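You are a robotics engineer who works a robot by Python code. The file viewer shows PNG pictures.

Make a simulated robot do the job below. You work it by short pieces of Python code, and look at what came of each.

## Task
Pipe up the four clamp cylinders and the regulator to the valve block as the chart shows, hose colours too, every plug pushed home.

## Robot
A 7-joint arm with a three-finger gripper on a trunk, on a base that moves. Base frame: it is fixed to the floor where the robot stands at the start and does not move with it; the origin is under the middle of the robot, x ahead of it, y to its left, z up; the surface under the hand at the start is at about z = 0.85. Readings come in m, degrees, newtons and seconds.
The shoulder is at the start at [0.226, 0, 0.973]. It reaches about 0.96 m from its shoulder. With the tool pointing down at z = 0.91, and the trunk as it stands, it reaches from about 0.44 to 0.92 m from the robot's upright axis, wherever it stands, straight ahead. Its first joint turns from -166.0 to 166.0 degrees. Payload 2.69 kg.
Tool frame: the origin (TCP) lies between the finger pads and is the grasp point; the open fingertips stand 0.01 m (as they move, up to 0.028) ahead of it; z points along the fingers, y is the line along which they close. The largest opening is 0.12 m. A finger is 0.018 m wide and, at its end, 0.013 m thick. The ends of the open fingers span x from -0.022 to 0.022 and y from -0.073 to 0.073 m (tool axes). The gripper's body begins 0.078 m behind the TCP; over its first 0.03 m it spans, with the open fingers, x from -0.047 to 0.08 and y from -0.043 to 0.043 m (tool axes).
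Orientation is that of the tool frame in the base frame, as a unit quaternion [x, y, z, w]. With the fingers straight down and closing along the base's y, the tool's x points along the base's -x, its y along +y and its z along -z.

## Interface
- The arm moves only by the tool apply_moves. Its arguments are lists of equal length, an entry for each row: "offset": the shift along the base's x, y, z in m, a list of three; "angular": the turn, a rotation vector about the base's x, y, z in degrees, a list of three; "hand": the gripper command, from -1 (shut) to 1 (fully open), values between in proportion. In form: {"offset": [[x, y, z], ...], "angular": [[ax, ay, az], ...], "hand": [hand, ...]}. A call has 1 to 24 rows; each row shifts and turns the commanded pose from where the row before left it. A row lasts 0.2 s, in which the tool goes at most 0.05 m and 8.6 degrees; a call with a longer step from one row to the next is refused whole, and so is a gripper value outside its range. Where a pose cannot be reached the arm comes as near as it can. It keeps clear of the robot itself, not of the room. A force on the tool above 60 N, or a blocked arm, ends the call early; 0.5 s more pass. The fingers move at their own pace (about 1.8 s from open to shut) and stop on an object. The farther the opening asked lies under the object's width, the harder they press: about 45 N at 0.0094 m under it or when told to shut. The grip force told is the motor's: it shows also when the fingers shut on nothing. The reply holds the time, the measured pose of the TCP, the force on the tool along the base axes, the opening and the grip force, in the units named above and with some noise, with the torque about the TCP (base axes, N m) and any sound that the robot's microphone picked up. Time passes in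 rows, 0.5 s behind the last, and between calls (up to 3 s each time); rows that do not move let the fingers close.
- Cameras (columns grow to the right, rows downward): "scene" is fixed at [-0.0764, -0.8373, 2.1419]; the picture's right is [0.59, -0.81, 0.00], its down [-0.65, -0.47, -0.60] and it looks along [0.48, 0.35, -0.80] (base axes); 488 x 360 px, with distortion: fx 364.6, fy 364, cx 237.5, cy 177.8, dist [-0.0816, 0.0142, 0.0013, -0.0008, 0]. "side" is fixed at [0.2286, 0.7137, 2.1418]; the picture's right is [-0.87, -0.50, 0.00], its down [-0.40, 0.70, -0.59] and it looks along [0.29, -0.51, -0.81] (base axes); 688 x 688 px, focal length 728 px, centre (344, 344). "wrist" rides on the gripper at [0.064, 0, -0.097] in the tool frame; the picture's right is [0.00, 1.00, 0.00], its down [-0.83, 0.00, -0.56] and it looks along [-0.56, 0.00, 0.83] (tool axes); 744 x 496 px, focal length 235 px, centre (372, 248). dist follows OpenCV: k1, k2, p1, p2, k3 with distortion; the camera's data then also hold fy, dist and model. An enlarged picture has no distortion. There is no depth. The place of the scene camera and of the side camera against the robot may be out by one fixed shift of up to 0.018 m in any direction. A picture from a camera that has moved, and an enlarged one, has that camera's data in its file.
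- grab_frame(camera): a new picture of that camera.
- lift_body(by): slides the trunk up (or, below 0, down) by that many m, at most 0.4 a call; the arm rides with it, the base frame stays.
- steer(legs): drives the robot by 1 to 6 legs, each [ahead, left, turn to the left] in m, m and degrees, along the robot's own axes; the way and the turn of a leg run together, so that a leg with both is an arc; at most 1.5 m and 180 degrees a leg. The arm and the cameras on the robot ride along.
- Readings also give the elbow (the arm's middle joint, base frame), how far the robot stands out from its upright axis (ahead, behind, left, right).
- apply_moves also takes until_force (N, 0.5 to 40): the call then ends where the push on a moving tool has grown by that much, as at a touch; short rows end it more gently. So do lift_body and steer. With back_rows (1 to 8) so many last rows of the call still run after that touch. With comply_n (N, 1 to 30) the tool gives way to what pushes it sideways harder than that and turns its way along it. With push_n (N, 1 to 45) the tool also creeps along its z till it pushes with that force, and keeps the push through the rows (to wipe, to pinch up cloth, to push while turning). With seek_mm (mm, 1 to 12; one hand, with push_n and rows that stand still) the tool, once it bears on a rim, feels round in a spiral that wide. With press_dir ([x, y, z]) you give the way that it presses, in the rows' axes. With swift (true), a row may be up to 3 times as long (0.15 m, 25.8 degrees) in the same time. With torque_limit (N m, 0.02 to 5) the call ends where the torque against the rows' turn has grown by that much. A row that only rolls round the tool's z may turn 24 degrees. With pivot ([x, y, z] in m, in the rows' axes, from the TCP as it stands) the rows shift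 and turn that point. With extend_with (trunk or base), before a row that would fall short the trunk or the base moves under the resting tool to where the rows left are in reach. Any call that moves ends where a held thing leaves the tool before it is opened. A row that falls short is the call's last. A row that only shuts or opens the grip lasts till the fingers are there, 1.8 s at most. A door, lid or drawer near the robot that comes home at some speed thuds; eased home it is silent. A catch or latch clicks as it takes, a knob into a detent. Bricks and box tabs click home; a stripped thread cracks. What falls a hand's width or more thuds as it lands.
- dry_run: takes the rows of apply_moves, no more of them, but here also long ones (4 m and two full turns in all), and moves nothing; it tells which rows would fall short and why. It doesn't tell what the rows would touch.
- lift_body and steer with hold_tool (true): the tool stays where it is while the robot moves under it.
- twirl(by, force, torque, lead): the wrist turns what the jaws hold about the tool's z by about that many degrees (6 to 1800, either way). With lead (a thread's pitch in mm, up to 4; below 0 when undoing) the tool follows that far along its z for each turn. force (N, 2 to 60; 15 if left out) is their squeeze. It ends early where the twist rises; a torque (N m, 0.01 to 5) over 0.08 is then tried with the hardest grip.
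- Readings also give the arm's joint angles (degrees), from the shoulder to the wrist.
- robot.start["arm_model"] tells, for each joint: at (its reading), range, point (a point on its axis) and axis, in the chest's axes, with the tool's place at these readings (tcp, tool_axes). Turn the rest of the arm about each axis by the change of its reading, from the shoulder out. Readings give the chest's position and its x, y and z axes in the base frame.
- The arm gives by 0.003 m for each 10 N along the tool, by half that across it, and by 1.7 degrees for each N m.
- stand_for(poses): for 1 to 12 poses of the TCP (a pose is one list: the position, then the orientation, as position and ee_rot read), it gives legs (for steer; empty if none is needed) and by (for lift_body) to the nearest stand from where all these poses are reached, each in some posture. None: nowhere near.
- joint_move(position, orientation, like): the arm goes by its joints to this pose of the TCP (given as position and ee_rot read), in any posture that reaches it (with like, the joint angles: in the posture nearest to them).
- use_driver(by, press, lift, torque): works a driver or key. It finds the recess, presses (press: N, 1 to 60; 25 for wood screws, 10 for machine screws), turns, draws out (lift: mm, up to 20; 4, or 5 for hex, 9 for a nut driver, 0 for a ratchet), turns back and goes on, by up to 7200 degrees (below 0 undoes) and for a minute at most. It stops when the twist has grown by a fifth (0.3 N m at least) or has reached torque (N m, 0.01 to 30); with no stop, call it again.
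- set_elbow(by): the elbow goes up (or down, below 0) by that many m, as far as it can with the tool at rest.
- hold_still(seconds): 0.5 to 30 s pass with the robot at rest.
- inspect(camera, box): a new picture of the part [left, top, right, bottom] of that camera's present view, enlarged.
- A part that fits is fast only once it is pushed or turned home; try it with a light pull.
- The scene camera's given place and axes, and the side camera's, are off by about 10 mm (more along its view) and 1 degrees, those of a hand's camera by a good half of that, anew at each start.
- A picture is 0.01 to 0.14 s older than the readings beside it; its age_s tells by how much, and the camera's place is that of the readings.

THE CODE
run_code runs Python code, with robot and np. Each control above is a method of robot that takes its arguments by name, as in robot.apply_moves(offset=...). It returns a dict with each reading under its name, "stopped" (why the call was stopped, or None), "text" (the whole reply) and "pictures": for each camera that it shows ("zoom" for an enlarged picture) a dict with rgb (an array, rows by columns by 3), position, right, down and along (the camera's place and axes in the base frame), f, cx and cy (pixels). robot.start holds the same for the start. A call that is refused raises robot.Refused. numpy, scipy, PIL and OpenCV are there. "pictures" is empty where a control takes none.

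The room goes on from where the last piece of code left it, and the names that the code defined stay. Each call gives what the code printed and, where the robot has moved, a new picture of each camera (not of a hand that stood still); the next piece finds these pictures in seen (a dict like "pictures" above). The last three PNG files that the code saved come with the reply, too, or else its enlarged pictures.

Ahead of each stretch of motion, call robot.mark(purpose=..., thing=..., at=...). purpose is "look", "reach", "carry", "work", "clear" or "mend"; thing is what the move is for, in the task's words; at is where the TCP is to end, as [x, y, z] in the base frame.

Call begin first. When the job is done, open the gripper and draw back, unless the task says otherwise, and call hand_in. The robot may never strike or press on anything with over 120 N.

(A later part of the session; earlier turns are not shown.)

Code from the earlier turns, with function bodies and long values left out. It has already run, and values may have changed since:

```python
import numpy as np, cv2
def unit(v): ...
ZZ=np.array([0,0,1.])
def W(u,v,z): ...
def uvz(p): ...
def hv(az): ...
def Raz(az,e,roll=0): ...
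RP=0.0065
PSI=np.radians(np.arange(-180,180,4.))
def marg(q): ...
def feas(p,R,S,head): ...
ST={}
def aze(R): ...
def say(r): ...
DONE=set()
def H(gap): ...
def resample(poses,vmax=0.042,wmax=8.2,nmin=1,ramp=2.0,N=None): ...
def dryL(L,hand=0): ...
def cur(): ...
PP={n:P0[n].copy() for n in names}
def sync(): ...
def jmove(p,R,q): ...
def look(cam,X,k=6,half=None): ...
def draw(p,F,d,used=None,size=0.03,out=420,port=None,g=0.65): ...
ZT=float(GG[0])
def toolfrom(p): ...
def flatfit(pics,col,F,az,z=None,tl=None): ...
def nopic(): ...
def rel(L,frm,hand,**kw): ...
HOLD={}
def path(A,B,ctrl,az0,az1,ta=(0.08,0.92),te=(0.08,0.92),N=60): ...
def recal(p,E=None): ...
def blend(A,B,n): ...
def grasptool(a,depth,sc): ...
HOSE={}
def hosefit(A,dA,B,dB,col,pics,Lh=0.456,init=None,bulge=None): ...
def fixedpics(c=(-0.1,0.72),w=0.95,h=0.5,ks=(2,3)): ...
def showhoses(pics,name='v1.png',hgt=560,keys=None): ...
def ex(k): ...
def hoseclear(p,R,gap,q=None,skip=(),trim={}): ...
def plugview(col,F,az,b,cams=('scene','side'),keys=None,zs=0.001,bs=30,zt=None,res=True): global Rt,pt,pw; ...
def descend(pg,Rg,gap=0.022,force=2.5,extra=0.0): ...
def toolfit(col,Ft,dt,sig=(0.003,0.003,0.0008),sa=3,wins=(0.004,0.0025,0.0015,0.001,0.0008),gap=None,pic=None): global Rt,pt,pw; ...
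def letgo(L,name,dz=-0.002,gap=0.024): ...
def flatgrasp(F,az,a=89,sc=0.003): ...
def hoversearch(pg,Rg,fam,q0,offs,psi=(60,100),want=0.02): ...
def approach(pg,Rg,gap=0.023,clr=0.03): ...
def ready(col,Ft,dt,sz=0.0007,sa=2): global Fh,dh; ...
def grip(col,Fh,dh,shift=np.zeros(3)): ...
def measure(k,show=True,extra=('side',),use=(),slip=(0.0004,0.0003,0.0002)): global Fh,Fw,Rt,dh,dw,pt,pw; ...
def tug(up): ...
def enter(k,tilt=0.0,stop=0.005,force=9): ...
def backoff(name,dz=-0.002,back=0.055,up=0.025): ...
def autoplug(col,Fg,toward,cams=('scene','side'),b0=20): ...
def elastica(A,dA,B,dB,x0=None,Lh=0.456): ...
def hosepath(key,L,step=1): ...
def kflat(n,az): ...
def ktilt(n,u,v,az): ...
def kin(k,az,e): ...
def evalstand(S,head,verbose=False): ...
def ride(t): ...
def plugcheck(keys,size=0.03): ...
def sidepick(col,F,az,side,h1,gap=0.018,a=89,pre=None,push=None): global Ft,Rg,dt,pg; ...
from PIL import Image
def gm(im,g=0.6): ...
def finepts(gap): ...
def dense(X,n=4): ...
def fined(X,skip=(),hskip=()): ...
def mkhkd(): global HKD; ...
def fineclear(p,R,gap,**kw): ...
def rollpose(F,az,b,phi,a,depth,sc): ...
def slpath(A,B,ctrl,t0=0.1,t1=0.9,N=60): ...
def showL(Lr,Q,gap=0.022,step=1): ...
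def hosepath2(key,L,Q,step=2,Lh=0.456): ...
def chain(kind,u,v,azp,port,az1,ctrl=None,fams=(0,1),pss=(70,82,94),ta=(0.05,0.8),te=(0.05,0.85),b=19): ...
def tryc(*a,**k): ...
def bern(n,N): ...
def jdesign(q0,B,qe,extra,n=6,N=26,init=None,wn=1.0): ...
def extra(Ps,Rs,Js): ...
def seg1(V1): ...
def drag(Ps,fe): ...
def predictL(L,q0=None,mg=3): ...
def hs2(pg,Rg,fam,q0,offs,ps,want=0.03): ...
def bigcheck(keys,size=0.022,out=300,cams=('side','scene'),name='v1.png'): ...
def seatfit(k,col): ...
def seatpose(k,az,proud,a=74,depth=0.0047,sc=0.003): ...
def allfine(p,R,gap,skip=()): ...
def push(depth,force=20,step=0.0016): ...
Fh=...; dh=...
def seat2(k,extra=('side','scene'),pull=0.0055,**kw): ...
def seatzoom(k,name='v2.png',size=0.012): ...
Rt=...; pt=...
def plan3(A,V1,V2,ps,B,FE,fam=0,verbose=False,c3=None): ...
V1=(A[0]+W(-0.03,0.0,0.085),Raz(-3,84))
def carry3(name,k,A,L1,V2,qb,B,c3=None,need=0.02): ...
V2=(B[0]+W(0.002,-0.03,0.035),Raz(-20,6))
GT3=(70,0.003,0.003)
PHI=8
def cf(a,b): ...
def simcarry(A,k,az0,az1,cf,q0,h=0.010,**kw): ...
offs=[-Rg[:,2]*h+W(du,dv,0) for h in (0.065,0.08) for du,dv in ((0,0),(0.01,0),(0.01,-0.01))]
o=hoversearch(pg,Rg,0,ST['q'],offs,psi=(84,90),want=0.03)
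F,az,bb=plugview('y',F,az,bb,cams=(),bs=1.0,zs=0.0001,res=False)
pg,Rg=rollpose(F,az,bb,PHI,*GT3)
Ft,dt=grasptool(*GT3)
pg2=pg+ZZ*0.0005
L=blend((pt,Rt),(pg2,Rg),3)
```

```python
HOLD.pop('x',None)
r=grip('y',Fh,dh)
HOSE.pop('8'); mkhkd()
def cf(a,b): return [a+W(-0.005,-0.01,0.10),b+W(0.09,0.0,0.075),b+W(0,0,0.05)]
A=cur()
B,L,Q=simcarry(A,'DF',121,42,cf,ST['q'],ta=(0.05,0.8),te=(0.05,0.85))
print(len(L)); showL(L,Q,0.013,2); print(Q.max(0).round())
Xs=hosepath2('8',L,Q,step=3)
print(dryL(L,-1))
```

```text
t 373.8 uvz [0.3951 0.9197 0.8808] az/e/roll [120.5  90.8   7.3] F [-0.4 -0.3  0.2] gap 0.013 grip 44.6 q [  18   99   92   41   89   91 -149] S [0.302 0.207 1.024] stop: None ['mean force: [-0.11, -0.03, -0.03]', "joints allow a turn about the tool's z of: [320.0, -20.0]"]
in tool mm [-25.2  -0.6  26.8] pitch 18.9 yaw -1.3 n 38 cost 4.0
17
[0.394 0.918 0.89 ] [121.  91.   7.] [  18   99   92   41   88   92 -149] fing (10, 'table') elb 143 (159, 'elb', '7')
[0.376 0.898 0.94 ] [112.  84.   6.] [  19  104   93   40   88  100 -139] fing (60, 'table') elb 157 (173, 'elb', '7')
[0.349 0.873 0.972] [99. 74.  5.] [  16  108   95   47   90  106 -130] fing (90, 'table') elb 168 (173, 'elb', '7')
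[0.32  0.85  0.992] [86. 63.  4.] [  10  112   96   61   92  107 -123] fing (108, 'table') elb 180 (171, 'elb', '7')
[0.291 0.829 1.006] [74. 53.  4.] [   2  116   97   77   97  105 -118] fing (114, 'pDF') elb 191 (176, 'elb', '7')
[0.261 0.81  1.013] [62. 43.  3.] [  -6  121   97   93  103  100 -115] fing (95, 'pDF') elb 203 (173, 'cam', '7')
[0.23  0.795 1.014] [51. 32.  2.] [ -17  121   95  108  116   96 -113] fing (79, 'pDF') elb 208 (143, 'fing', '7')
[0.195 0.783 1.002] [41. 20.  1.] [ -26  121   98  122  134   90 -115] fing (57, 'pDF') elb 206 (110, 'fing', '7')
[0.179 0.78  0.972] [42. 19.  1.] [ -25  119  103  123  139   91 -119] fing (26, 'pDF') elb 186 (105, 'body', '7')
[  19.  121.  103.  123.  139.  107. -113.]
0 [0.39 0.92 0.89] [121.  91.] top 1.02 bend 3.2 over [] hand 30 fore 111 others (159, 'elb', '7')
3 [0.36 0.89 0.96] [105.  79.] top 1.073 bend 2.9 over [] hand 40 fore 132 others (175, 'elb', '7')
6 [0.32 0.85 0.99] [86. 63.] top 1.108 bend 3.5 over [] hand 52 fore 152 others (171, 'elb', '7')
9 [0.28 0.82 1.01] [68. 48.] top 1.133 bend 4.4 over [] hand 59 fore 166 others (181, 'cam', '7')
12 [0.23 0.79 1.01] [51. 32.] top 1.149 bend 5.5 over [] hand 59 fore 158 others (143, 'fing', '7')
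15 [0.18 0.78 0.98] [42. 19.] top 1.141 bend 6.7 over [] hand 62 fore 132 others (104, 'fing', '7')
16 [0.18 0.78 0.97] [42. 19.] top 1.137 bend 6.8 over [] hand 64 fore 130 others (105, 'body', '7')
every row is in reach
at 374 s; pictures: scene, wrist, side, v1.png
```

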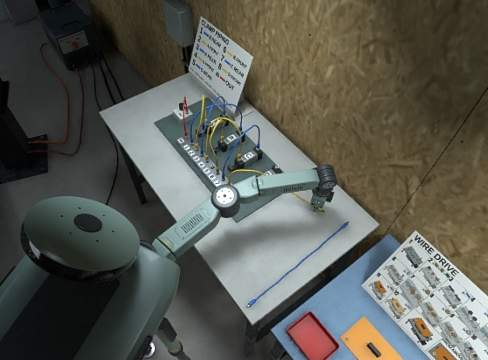

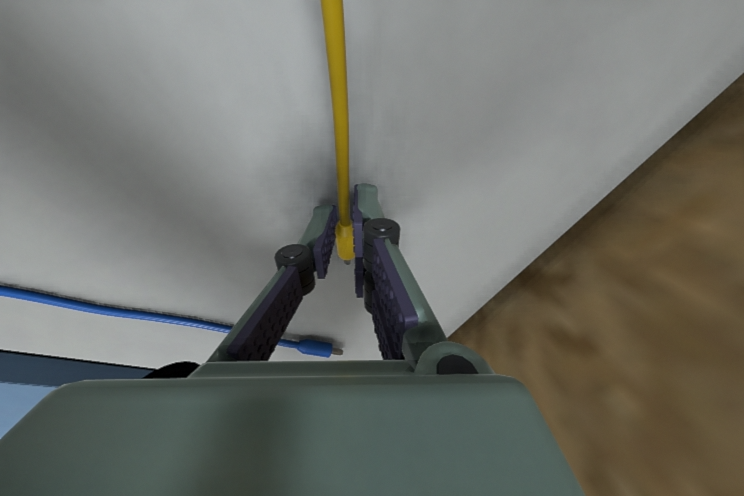

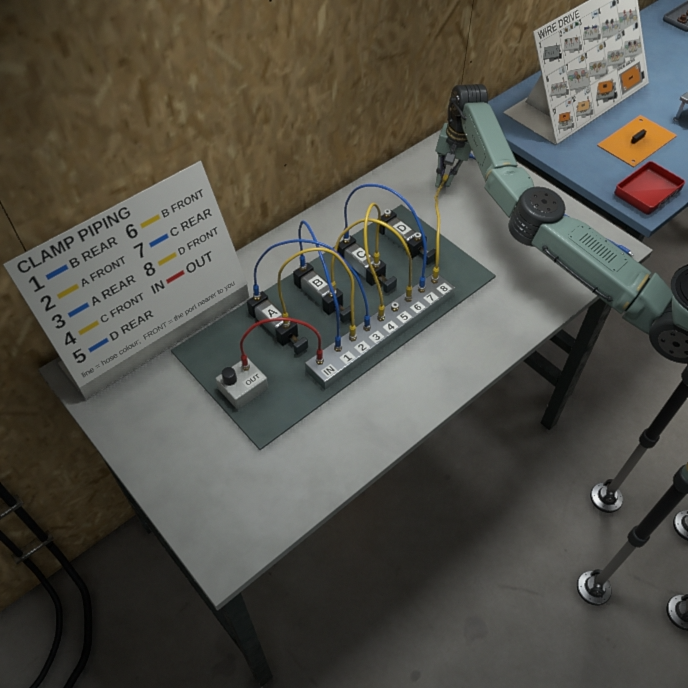

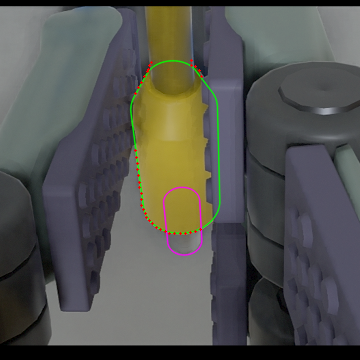

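```python
robot.mark(purpose='carry',thing='yellow hose from port 8 to D FRONT',at=B[0].tolist())
r=rel(L,A,-1)
measure('DF',extra=('side','scene'))
```

```text
t 377.7 uvz [0.1784 0.7809 0.9725] az/e/roll [41.5 18.9  1.2] F [-0.1 -0.1 -0.5] gap 0.013 grip 44.4 q [ -27  112   98  123  144   96 -112] S [0.302 0.208 1.023] stop: None ["joints allow a turn about the tool's z of: [290.0, -80.0]"]
resect ['DF', 'DR'] E [ 2.9  1.5 -0.6 -0.2  1.  -0.4] res 0.3
slip mm [0.21 0.07 0.03] pitch 18.8 yaw -1.4 n [37]
tool [0.181  0.7801 0.9715] [41.5 19.   1.2] tip-port [2.1 0.  9.6] face-port [ 2.1  0.1 22.8] dir [ 0.001 -0.004 -1.   ]
at 378 s; pictures: scene, wrist, side, v1.png
```

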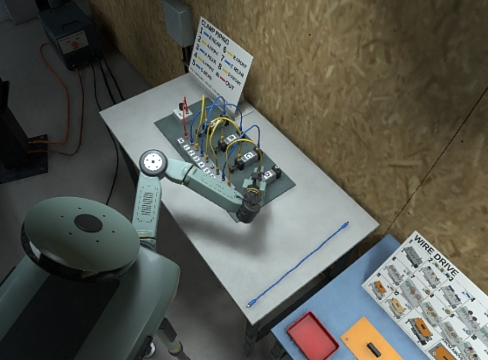

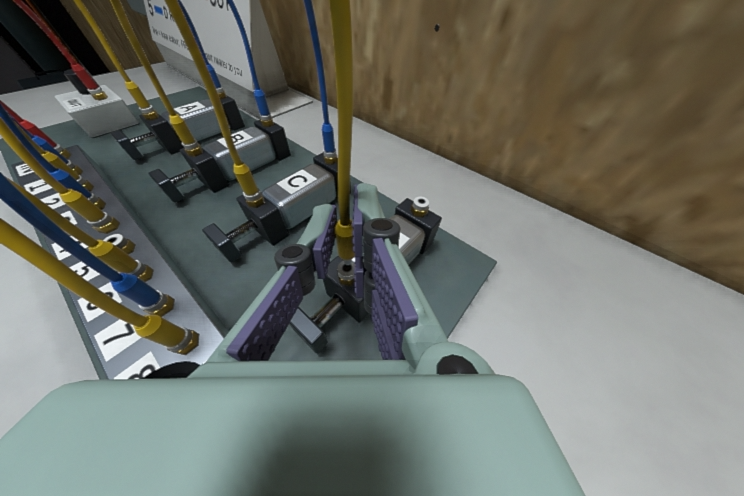

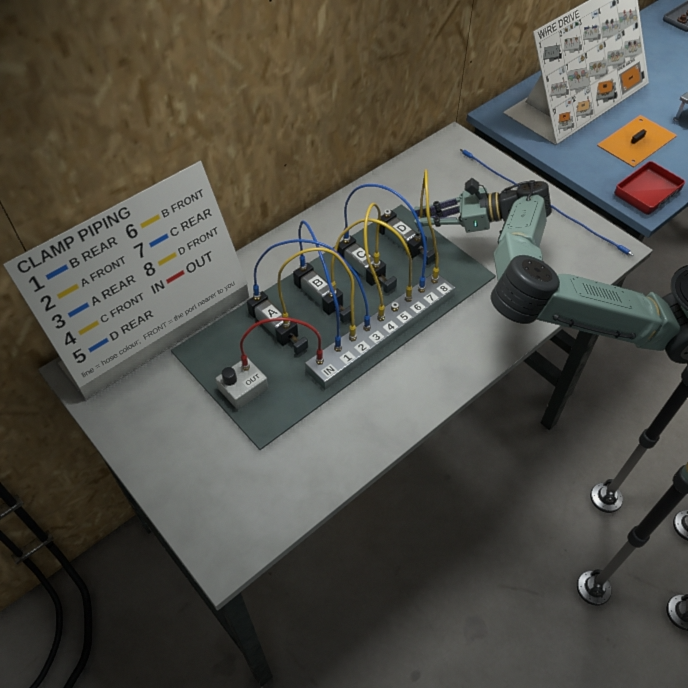

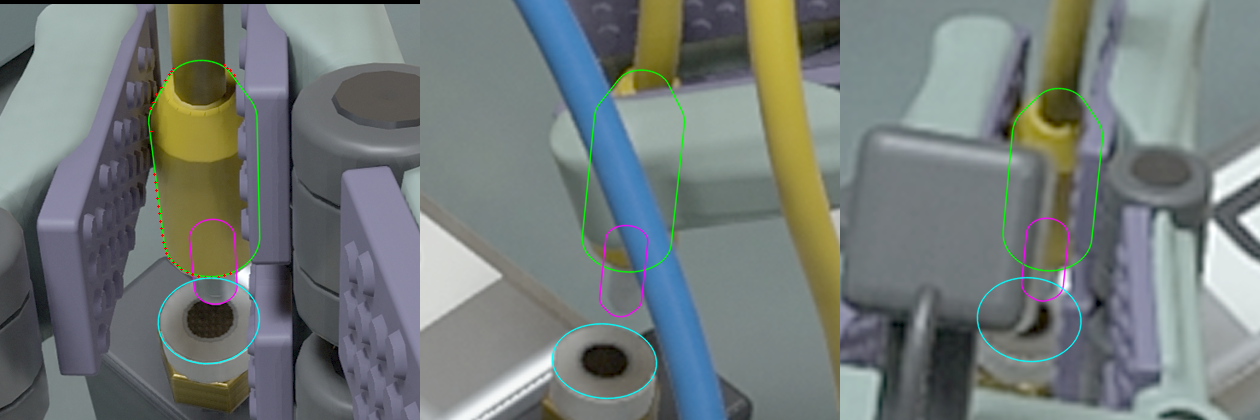

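```python
def seat2(k,extra=('side','scene'),**kw):
    r=enter(k,**kw)
    if not r['stopped']:
        f=uvz(r['contact_force']); lat=np.clip(W(f[0],f[1],0)*0.00025,-0.001,0.001) if np.hypot(f[0],f[1])>2 else np.zeros(3)
        n=14; offs=[(-ZZ*0.0018+(lat/3 if i<3 else 0)).tolist() for i in range(n)]+[[0,0,0]]*2
        r=say(robot.apply_moves(offset=offs,angular=[[0,0,0]]*len(offs),hand=[-1]*len(offs),until_force=18)); sync()
        if r['stopped'] and 'as much as was asked' in r['stopped']:
            fz=r['contact_force'][2]; r=tug(float(np.clip((fz+3.0)/2200,0.002,0.006)))
    measure(k,extra=extra); return r
r=seat2('DF')
seatzoom('DF')
```

```text
{}
t 379.7 uvz [0.178  0.7805 0.9559] az/e/roll [41.6 18.6  1.2] F [-1.6  1.9  2.6] gap 0.013 grip 44.5 q [ -27  110  100  123  146   96 -114] S [0.302 0.208 1.023] stop: None ["joints allow a turn about the tool's z of: [290.0, -80.0]"]
t 382.5 uvz [0.177  0.7805 0.9484] az/e/roll [41.6 18.2  1.6] F [1.7 0.2 3. ] gap 0.013 grip 44.5 q [ -26  109  101  123  147   96 -114] S [0.302 0.207 1.023] stop: stopped in row 11: the force on the tool changed by as much as was asked; the commanded pose now lies on the row's line, as far along as the tool got ["joints allow a turn about the tool's z of: [290.0, -80.0]", 'heard: snap', "stopped in row 11: the force on the tool changed by as much as was asked; the commanded pose now lies on the row's line, as far along as the tool got"]
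t 383.3 uvz [0.1767 0.7808 0.9486] az/e/roll [41.4 18.8  1.4] F [ 0.9  2.3 -1.1] gap 0.013 grip 44.7 q [ -27  109  101  123  147   96 -114] S [0.302 0.208 1.023] stop: None ['mean force: [2.32, -2.1, -1.03]', "joints allow a turn about the tool's z of: [290.0, -80.0]"]
resect ['DR'] E [ 2.2  2.  -0.  -0.7  0.8  0.4] res 0.3
slip mm [0.22 0.07 0.03] pitch 20.8 yaw -2.2 n [39]
tool [0.1789 0.7805 0.9479] [41.3 18.8  1.4] tip-port [ -1.1   1.2 -13.9] face-port [-0.7  0.9 -0.7] dir [-0.034  0.017 -0.999]
at 383 s; pictures: scene, wrist, side, v1.png, v2.png
```

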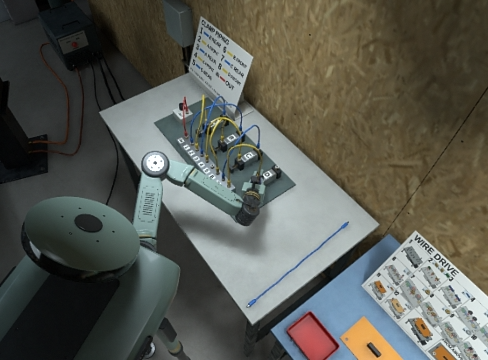

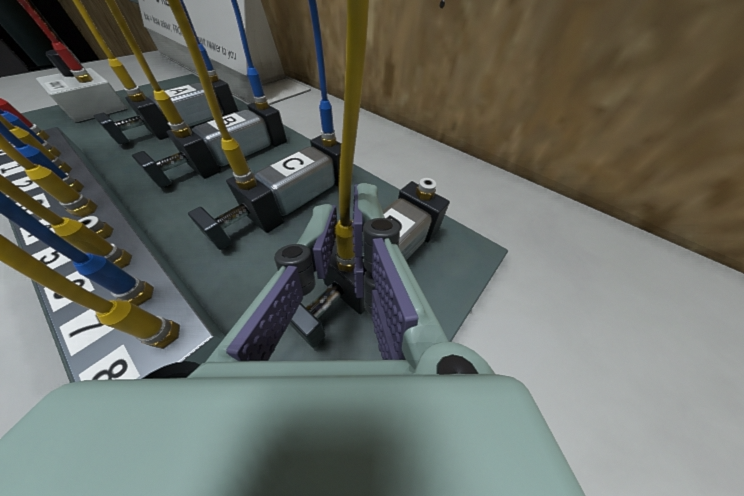

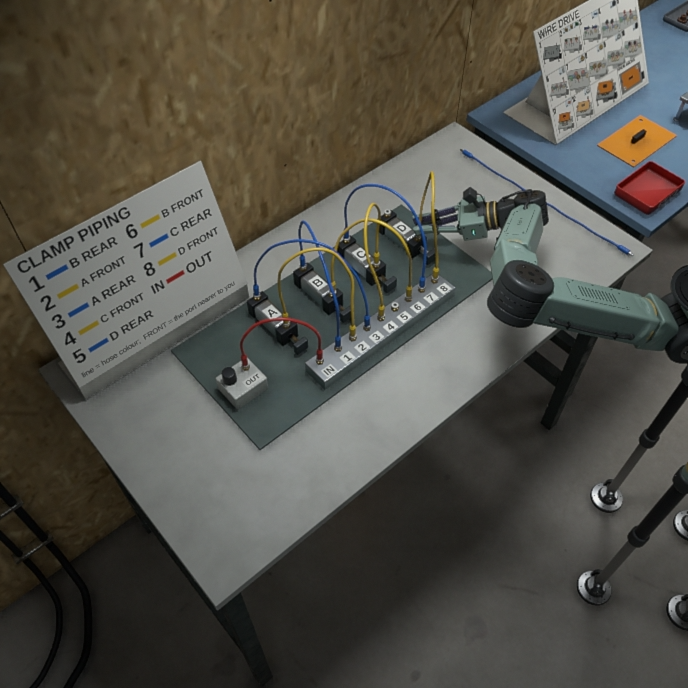

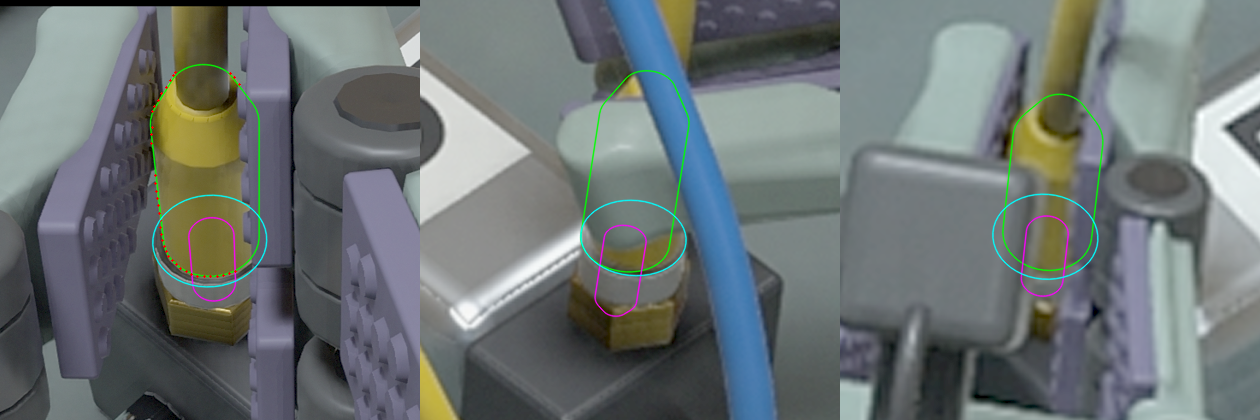

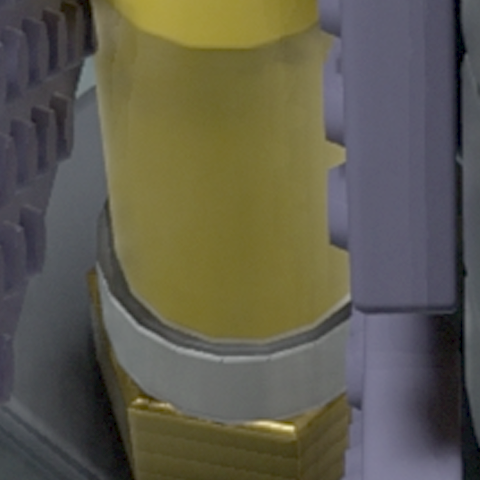

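```python
r=tug(0.002)
measure('DF',extra=('side','scene')); seatzoom('DF')
```

```text
t 384.2 uvz [0.1761 0.781  0.949 ] az/e/roll [41.4 19.   1.3] F [ 2.2  3.5 -4.9] gap 0.013 grip 44.5 q [ -27  109  100  123  146   96 -114] S [0.302 0.208 1.023] stop: None ['mean force: [1.79, -2.17, -4.91]', "joints allow a turn about the tool's z of: [290.0, -80.0]"]
resect ['DR'] E [ 1.2  0.9 -0.  -0.3  0.4  0.2] res 0.1
slip mm [0.21 0.07 0.03] pitch 20.9 yaw -2.2 n [39]
tool [0.1791 0.7802 0.9483] [41.4 19.1  1.4] tip-port [ -0.7   0.7 -13.6] face-port [-0.3  0.5 -0.4] dir [-0.031  0.014 -0.999]
at 384 s; pictures: scene, wrist, side, v1.png, v2.png
```

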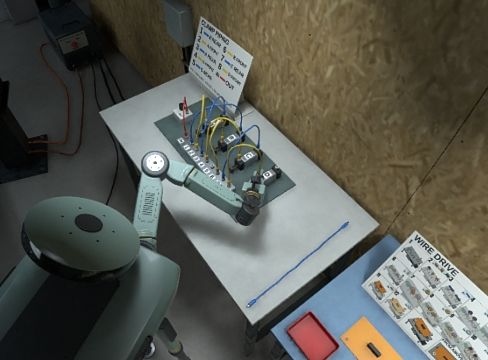

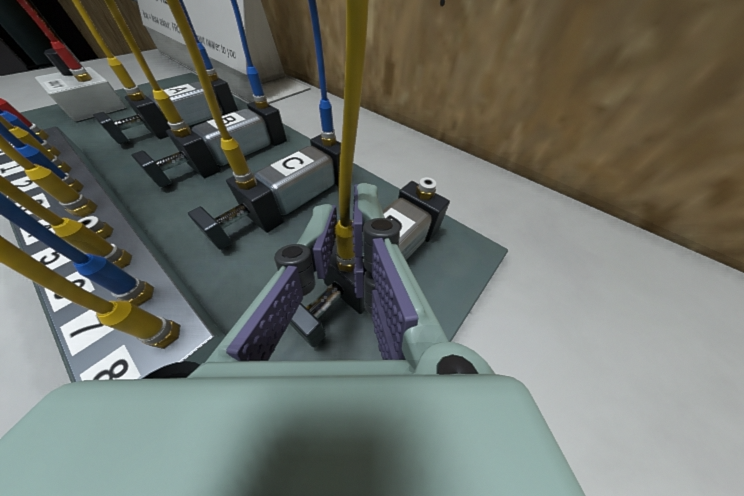

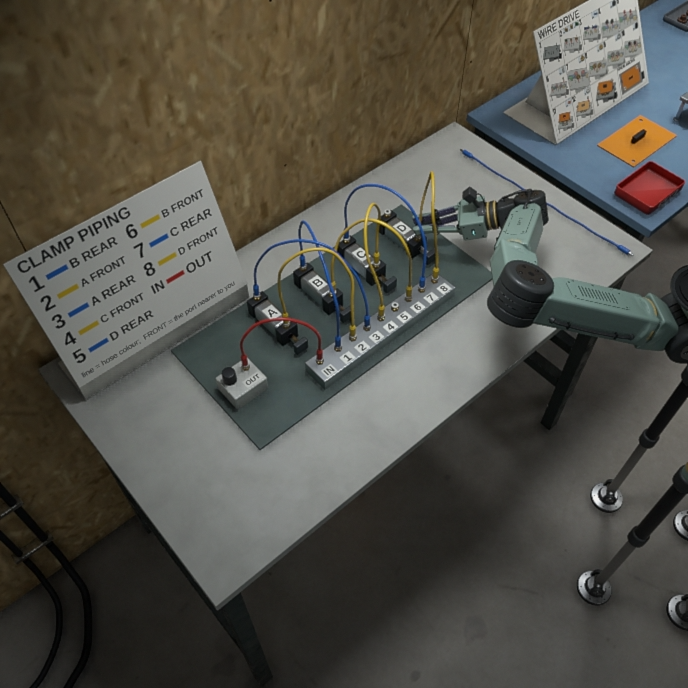

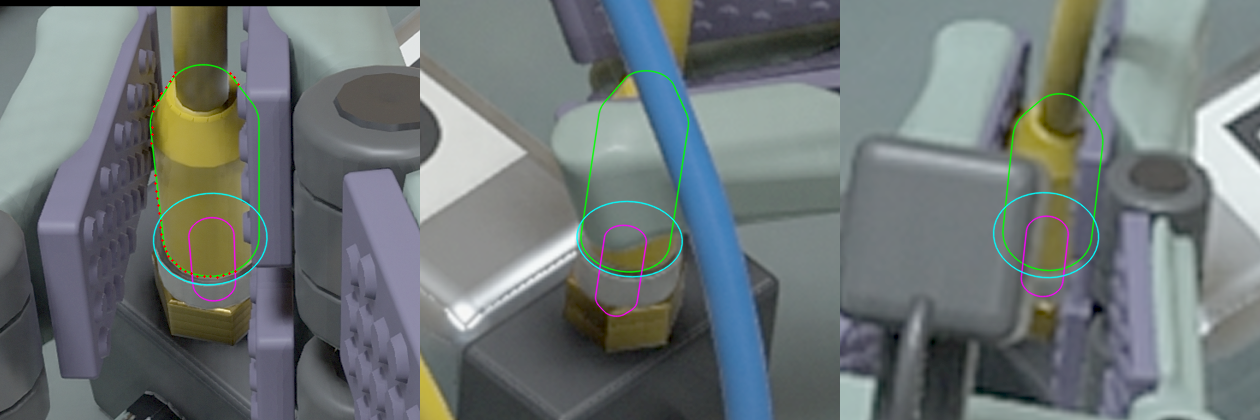

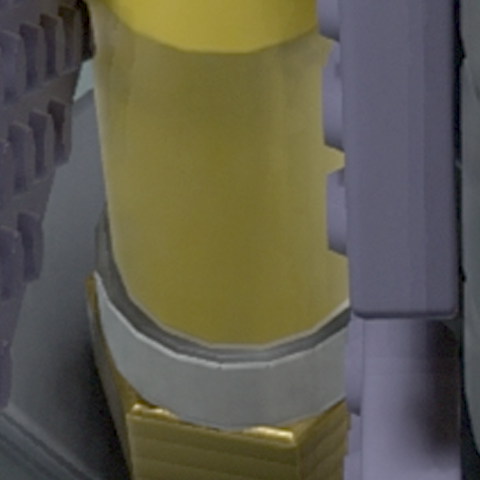

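```python
DONE.add('DF')
```

```text
at 384 s; pictures: none, as the robot has not moved
```

```python
pics=fixedpics(W(0.16,0.74,1.02)) if fixedpics.__code__.co_argcount else fixedpics()
HOSE['8']=hosefit(*ex('8'),*ex('DF'),'y',pics); mkhkd()
print(uvz(HOSE['8'][np.argmax(HOSE['8'][:,2])]))
```

```text
[0.12863193 0.73293213 1.1249911 ]
at 384 s; pictures: 1206_zoom.png, 1207_zoom.png, 1208_zoom.png
```

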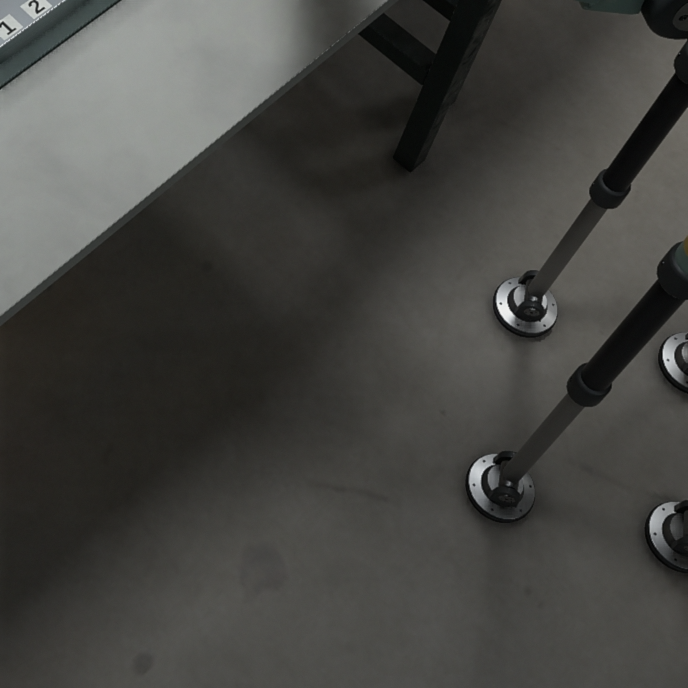

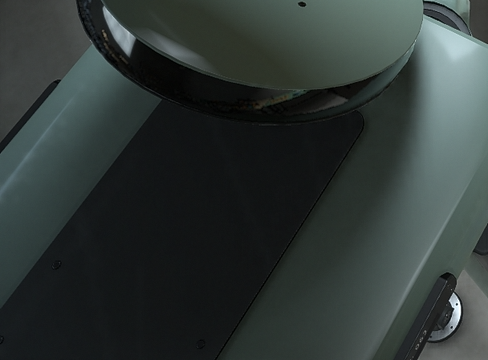

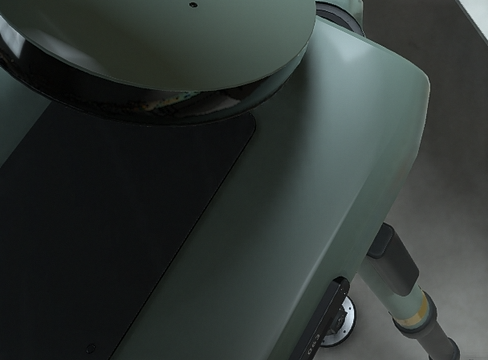

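```python
pics=fixedpics((0.08,0.76),0.4,0.3,ks=(3,4))
HOSE['8']=hosefit(*ex('8'),*ex('DF'),'y',pics); mkhkd()
print(uvz(HOSE['8'][np.argmax(HOSE['8'][:,2])]))
for k in ('4','6','7','8'): print(k,np.array([uvz(x) for x in HOSE[k][::6]]).round(3).tolist())
Fb=PP['GB4F']-hv(0)*0.0145; Fb[2]=ZT+RP
ps=[look(c,Fb) for c in ('side','scene')]
Fb,azb,us=flatfit(ps,'b',Fb,0.0); print(uvz(Fb),azb,[len(u) for u in us])
Image.fromarray(np.hstack([draw(p,Fb,-hv(azb),u,out=300) for p,u in zip(ps,us)])).save('v2.png')
showhoses(pics,keys=('4','6','7','8'))
```

```text
[0.13516404 0.74048332 1.13048549]
4 [[-0.05, 0.682, 0.933], [-0.055, 0.691, 0.994], [-0.063, 0.704, 1.053], [-0.044, 0.714, 1.111], [-0.014, 0.758, 1.132], [0.023, 0.79, 1.097], [0.037, 0.798, 1.038], [0.037, 0.795, 0.977]]
6 [[0.032, 0.682, 0.933], [0.023, 0.681, 0.993], [0.007, 0.673, 1.052], [-0.01, 0.692, 1.107], [-0.034, 0.745, 1.123], [-0.069, 0.78, 1.092], [-0.087, 0.793, 1.037], [-0.091, 0.795, 0.976]]
7 [[0.073, 0.682, 0.933], [0.078, 0.689, 0.994], [0.083, 0.71, 1.05], [0.079, 0.751, 1.094], [0.067, 0.808, 1.109], [0.049, 0.861, 1.087], [0.038, 0.891, 1.037], [0.037, 0.897, 0.976]]
8 [[0.114, 0.682, 0.933], [0.109, 0.685, 0.993], [0.099, 0.689, 1.053], [0.106, 0.707, 1.109], [0.142, 0.748, 1.13], [0.173, 0.781, 1.096], [0.178, 0.794, 1.037], [0.17, 0.794, 0.976]]
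[0.54935417 0.45738006 0.85591429] 2.7045292597030013 [89, 92]
at 384 s; pictures: v2.png, v1.png
```

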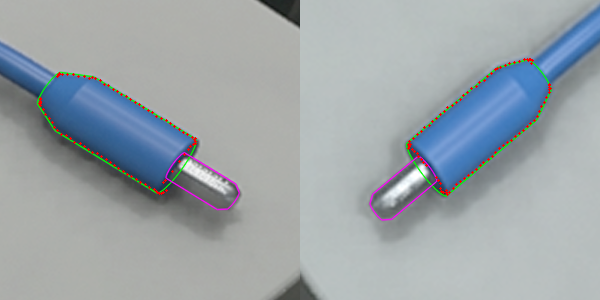

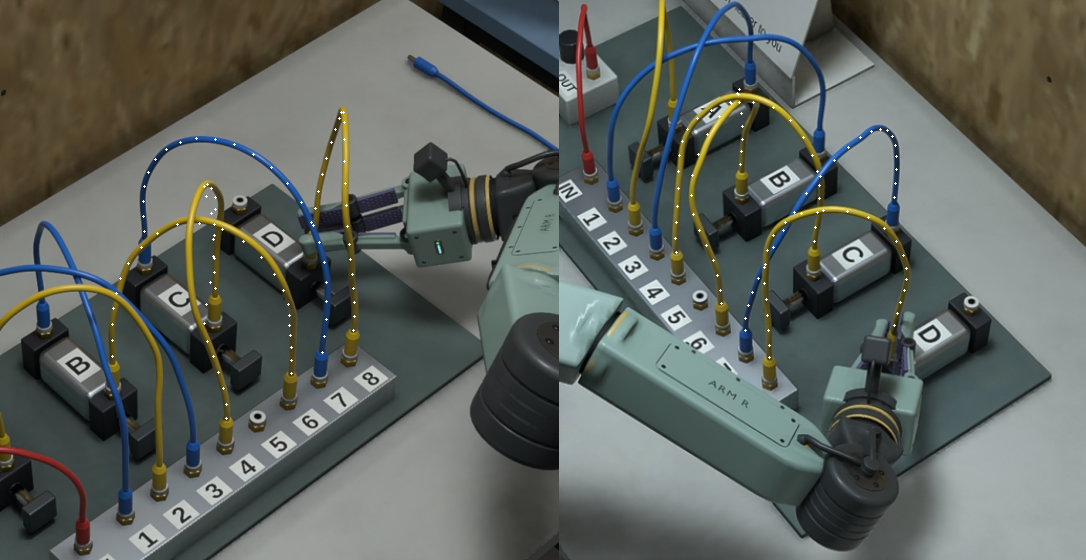

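```python
print('V1',uvz(V1[0]).round(3),np.round(aze(V1[1])),'V2',uvz(V2[0]).round(3),np.round(aze(V2[1])))
pgb,Rgb,(Ftb,dtb)=flatgrasp(Fb,azb); print(uvz(pgb).round(4),np.round(aze(Rgb),1))
ph=pgb-Rgb[:,2]*0.045
m,q=feas(ph,Rgb,ST['S'],ST['head'])
for i in np.nonzero(m[0]>3)[0][::2]:
    if PSI[i]>0: print(int(np.degrees(PSI[i])),q[0,i].round().astype(int),round(m[0,i]))
A=cur(); hz=unit(A[1][:,2]*[1,1,0])
Lr=resample(path(A,(ph,Rgb),[A[0]-hz*0.09,A[0]-hz*0.13+ZZ*0.06,ph+ZZ*0.08],41,azb,ta=(0.2,0.9),te=(0.15,0.85)),vmax=0.045)
Q=predictL(Lr); print(len(Lr)); showL(Lr,Q,0.021)
print(dryL(Lr))
```

```text
V1 [0.461 0.51  0.963] [-3. 84.  0.] V2 [0.108 0.631 0.986] [-20.   6.   0.]
[0.5482 0.4827 0.8781] [ 2.7 91.   0. ]
68 [   3  118   81  125   61   81 -100] 6
76 [   4  111   78  125   65   87 -103] 13
84 [   6  104   75  125   69   94 -106] 20
92 [   8   97   71  125   72  100 -109] 15
100 [  11   91   68  125   75  107 -111] 8
15
[0.183 0.773 0.949] [41. 19.  1.] [ -27  110  100  125  146   97 -114] fing (-1, 'pDF') elb 157 (5, 'fing', '8')
[0.205 0.749 0.954] [41. 19.  1.] [ -25  110   99  129  144  102 -116] fing (16, 'pDF') elb 167 (22, 'fing', '8')
[0.234 0.72  0.963] [40. 25.  1.] [ -26  110   92  132  135  105 -115] fing (52, 'blk16') elb 185 (61, 'fing', '8')
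[0.258 0.698 0.97 ] [37. 32.  1.] [ -27  109   85  134  126  104 -112] fing (76, 'blk16') elb 194 (94, 'fing', '8')
[0.283 0.678 0.975] [34. 39.  1.] [ -27  108   78  135  117  103 -109] fing (91, 'plate') elb 193 (126, 'fing', '8')
[0.308 0.659 0.98 ] [30. 47.  1.] [ -26  107   73  134  108  104 -106] fing (95, 'table') elb 191 (159, 'fing', '8')
[0.334 0.638 0.983] [27. 54.  1.] [ -24  106   69  133  100  104 -104] fing (98, 'table') elb 187 (182, 'elb', '6')
[0.362 0.617 0.985] [23. 61.  0.] [ -21  105   66  131   92  105 -103] fing (100, 'table') elb 183 (171, 'elb', '6')
[0.391 0.595 0.985] [19. 68.  0.] [ -18  104   64  130   85  105 -102] fing (101, 'table') elb 178 (159, 'elb', '6')
[0.423 0.572 0.983] [15. 75.  0.] [ -13  104   64  128   78  105 -102] fing (101, 'table') elb 174 (148, 'elb', '8')
[0.458 0.547 0.979] [11. 81.  0.] [  -8  103   64  125   73  104 -103] fing (99, 'table') elb 167 (129, 'elb', '8')
[0.493 0.522 0.971] [ 7. 87.  0.] [  -2  102   66  123   69  103 -103] fing (92, 'table') elb 150 (114, 'elb', '8')
[0.526 0.499 0.955] [ 4. 91.  0.] [   4  101   68  123   67  101 -105] fing (78, 'table') elb 141 (109, 'elb', '8')
[0.546 0.485 0.934] [ 3. 91.  0.] [   7  101   71  124   69   99 -107] fing (56, 'table') elb 138 (111, 'elb', '8')
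[0.548 0.484 0.923] [ 3. 91. -0.] [   7  100   73  125   71   98 -108] fing (45, 'table') elb 134 (110, 'elb', '8')
every row is in reach
at 384 s; pictures: scene, wrist, side
```

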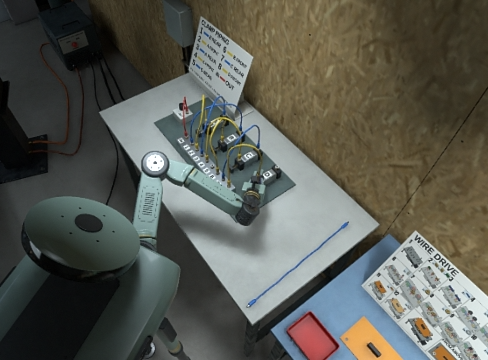

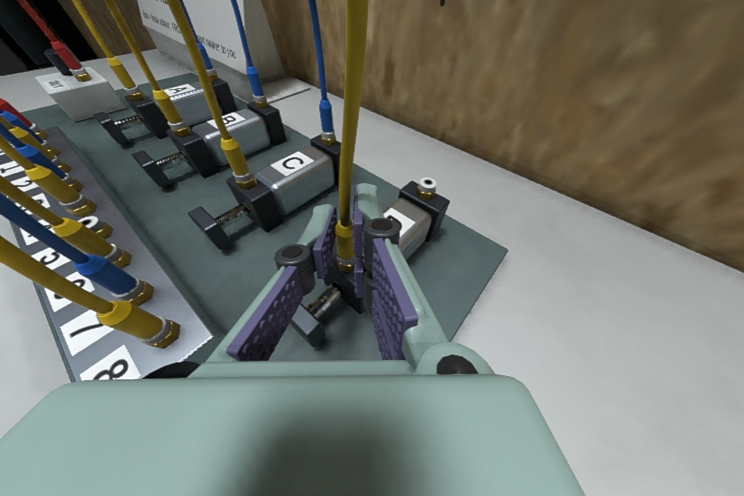

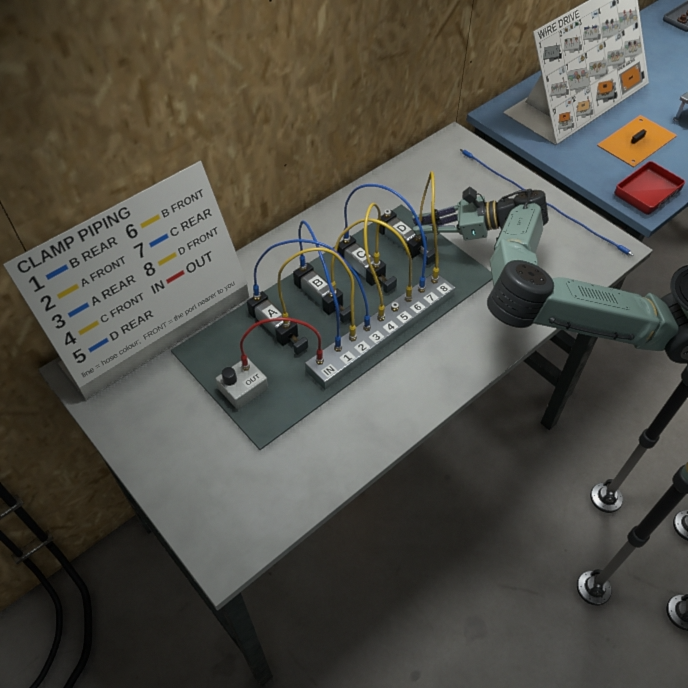

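```python
A=cur(); hz=unit(A[1][:,2]*[1,1,0])
Cb=(A[0]-hz*0.06+ZZ*0.008,Raz(40.5,21))
Lc=resample(path(A,Cb,[A[0]-hz*0.04],41,40.5),vmax=0.03)
r=letgo(Lc,'yellow hose at D FRONT',dz=-0.002,gap=0.021)
A=cur()
Lr=resample(path(A,(ph,Rgb),[A[0]-hz*0.07+ZZ*0.04,ph+ZZ*0.08],40.5,azb,ta=(0.05,0.9),te=(0.0,0.85)),vmax=0.045)
Q=predictL(Lr); print(len(Lr),Q.max(0).round(),marg(Q).min().round(),min(hoseclear(p,R,0.021,q) for (p,R),q in zip(Lr,Q)))
t_=dryL(Lr); print(t_)
if 'every row' in t_ and not r['stopped']:
    robot.mark(purpose='reach',thing='plug of the last blue hose',at=pgb.tolist())
    r=rel(Lr,A,H(0.021))
    ST['E']=np.zeros(6)
    pw=recal(look('wrist',Fb+hv(azb)*0.008)); pt,Rt=toolfrom(pw)
    F,az,us=flatfit([pw],'b',Fb,azb,tl=(pt,Rt,ST['gap'])); print('plug',uvz(F).round(4),round(az,1),len(us[0]))
    print(seatfit('DF','y'),seatfit('8','y'))
    Image.fromarray(draw(pw,F,-hv(az),us[0])).save('v1.png')
```

```text
t 386.2 uvz [0.2173 0.7325 0.957 ] az/e/roll [40.9 21.1  0.2] F [-0.8  0.7 -0.1] gap 0.0214 grip 0.0 q [ -25  110   96  130  141  104 -115] S [0.302 0.208 1.023] stop: None ["joints allow a turn about the tool's z of: [290.0, -70.0]"]
13 [   8.  110.   94.  135.  138.  107. -107.] 8.0 (51, 'fing', '8')
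every row is in reach
t 389.2 uvz [0.5475 0.4868 0.9228] az/e/roll [ 2.6 90.9  0. ] F [ 0.3 -0.1  0.4] gap 0.0214 grip 0.2 q [   6  102   74  124   70   96 -106] S [0.302 0.206 1.023] stop: None ["joints allow a turn about the tool's z of: [280.0, -70.0]"]
plug [0.5468 0.4576 0.8559] 2.5 92
(array([ 0.2, -0.7,  1. ]), [56, 74]) (array([ 0. , -0.1,  0.4]), [77, 73])
at 389 s; pictures: scene, wrist, side, v1.png
```

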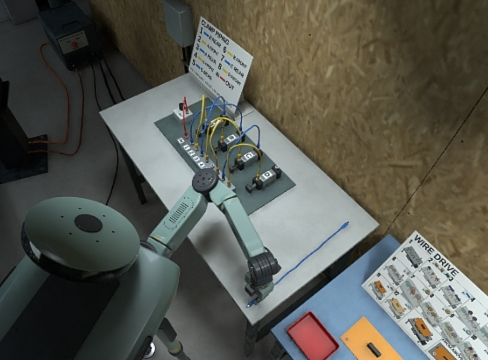

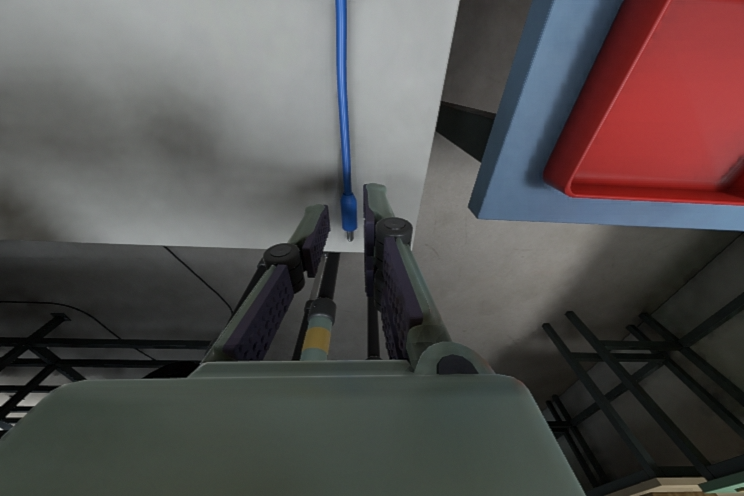

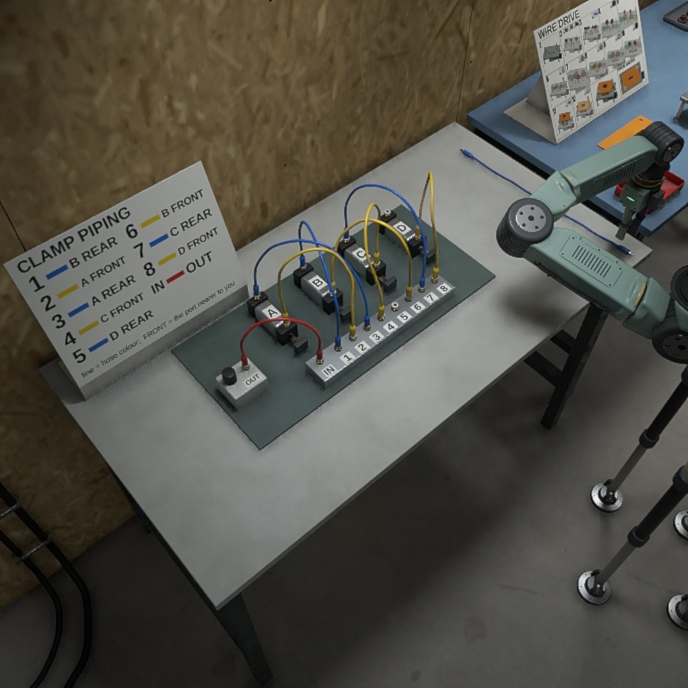

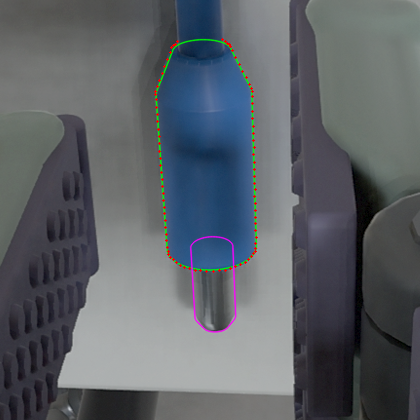

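```python
pg,Rg,(Ft,dt)=flatgrasp(F,az)
r=descend(pg,Rg,0.021,extra=0.0024)
ready('b',Ft+[0,0,0.0002],dt,sz=0.00015,sa=0.6)
print((Fh*1000).round(1),dh.round(3))
```

```text
t 392.5 uvz [0.5459 0.4811 0.8791] az/e/roll [ 2.5 90.8  0.2] F [-0.2 -0.3  0.1] gap 0.0214 grip 0.0 q [   6  100   79  128   75   92 -107] S [0.302 0.206 1.023] stop: stopped in row 14: the force on the tool changed by as much as was asked; the commanded pose now lies on the row's line, as far along as the tool got ["joints allow a turn about the tool's z of: [280.0, -70.0]", "stopped in row 14: the force on the tool changed by as much as was asked; the commanded pose now lies on the row's line, as far along as the tool got"]
in tool mm [-23.7   0.4  22.7] pitch 0.8 yaw 0.0 n 81 cost 10.2
wanted [-25.    0.   22.8]
[-23.7   0.4  22.7] [-1.     0.     0.014]
at 393 s; pictures: scene, wrist, side, v1.png
```

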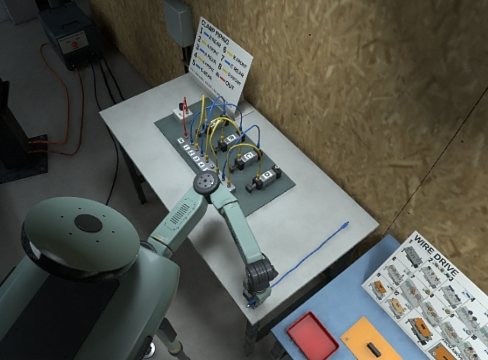

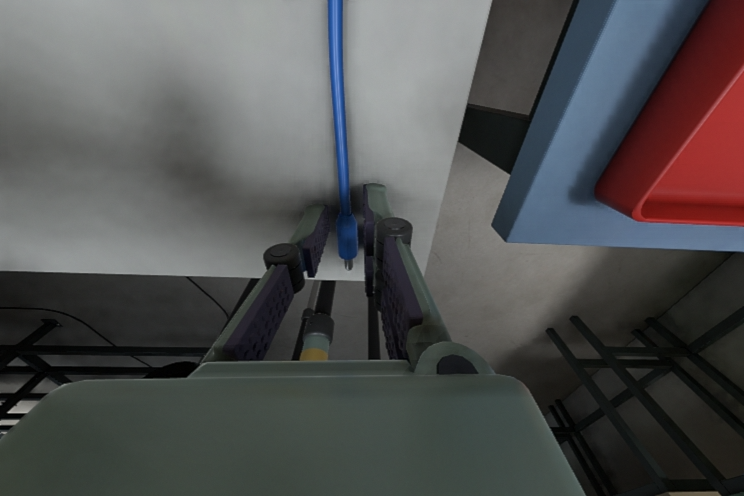

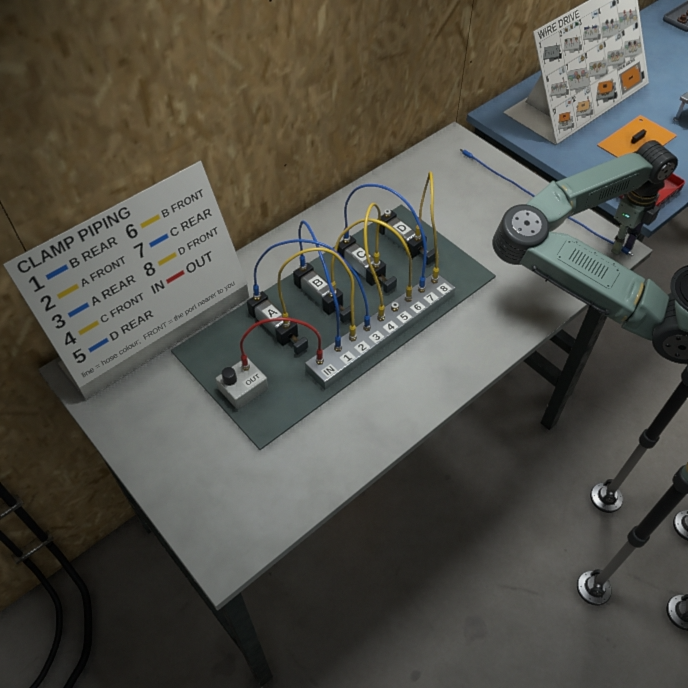

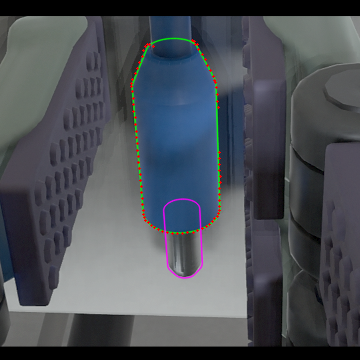

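```python
for i in range(2):
    F_,d_,u_=toolfit('b',Fh,dh,sig=(0.003,0.003,0.003),sa=0.6)
print(uvz(pt),uvz(ST['p']))
nopic()
```

```text
in tool mm [-22.9   0.6  21.6] pitch 0.7 yaw 0.3 n 82 cost 6.9
in tool mm [-22.9   0.6  21.5] pitch 0.7 yaw 0.3 n 81 cost 6.8
[0.54595436 0.48182995 0.87818553] [0.54588056 0.48107029 0.8791    ]
at 393 s; pictures: n.png
```

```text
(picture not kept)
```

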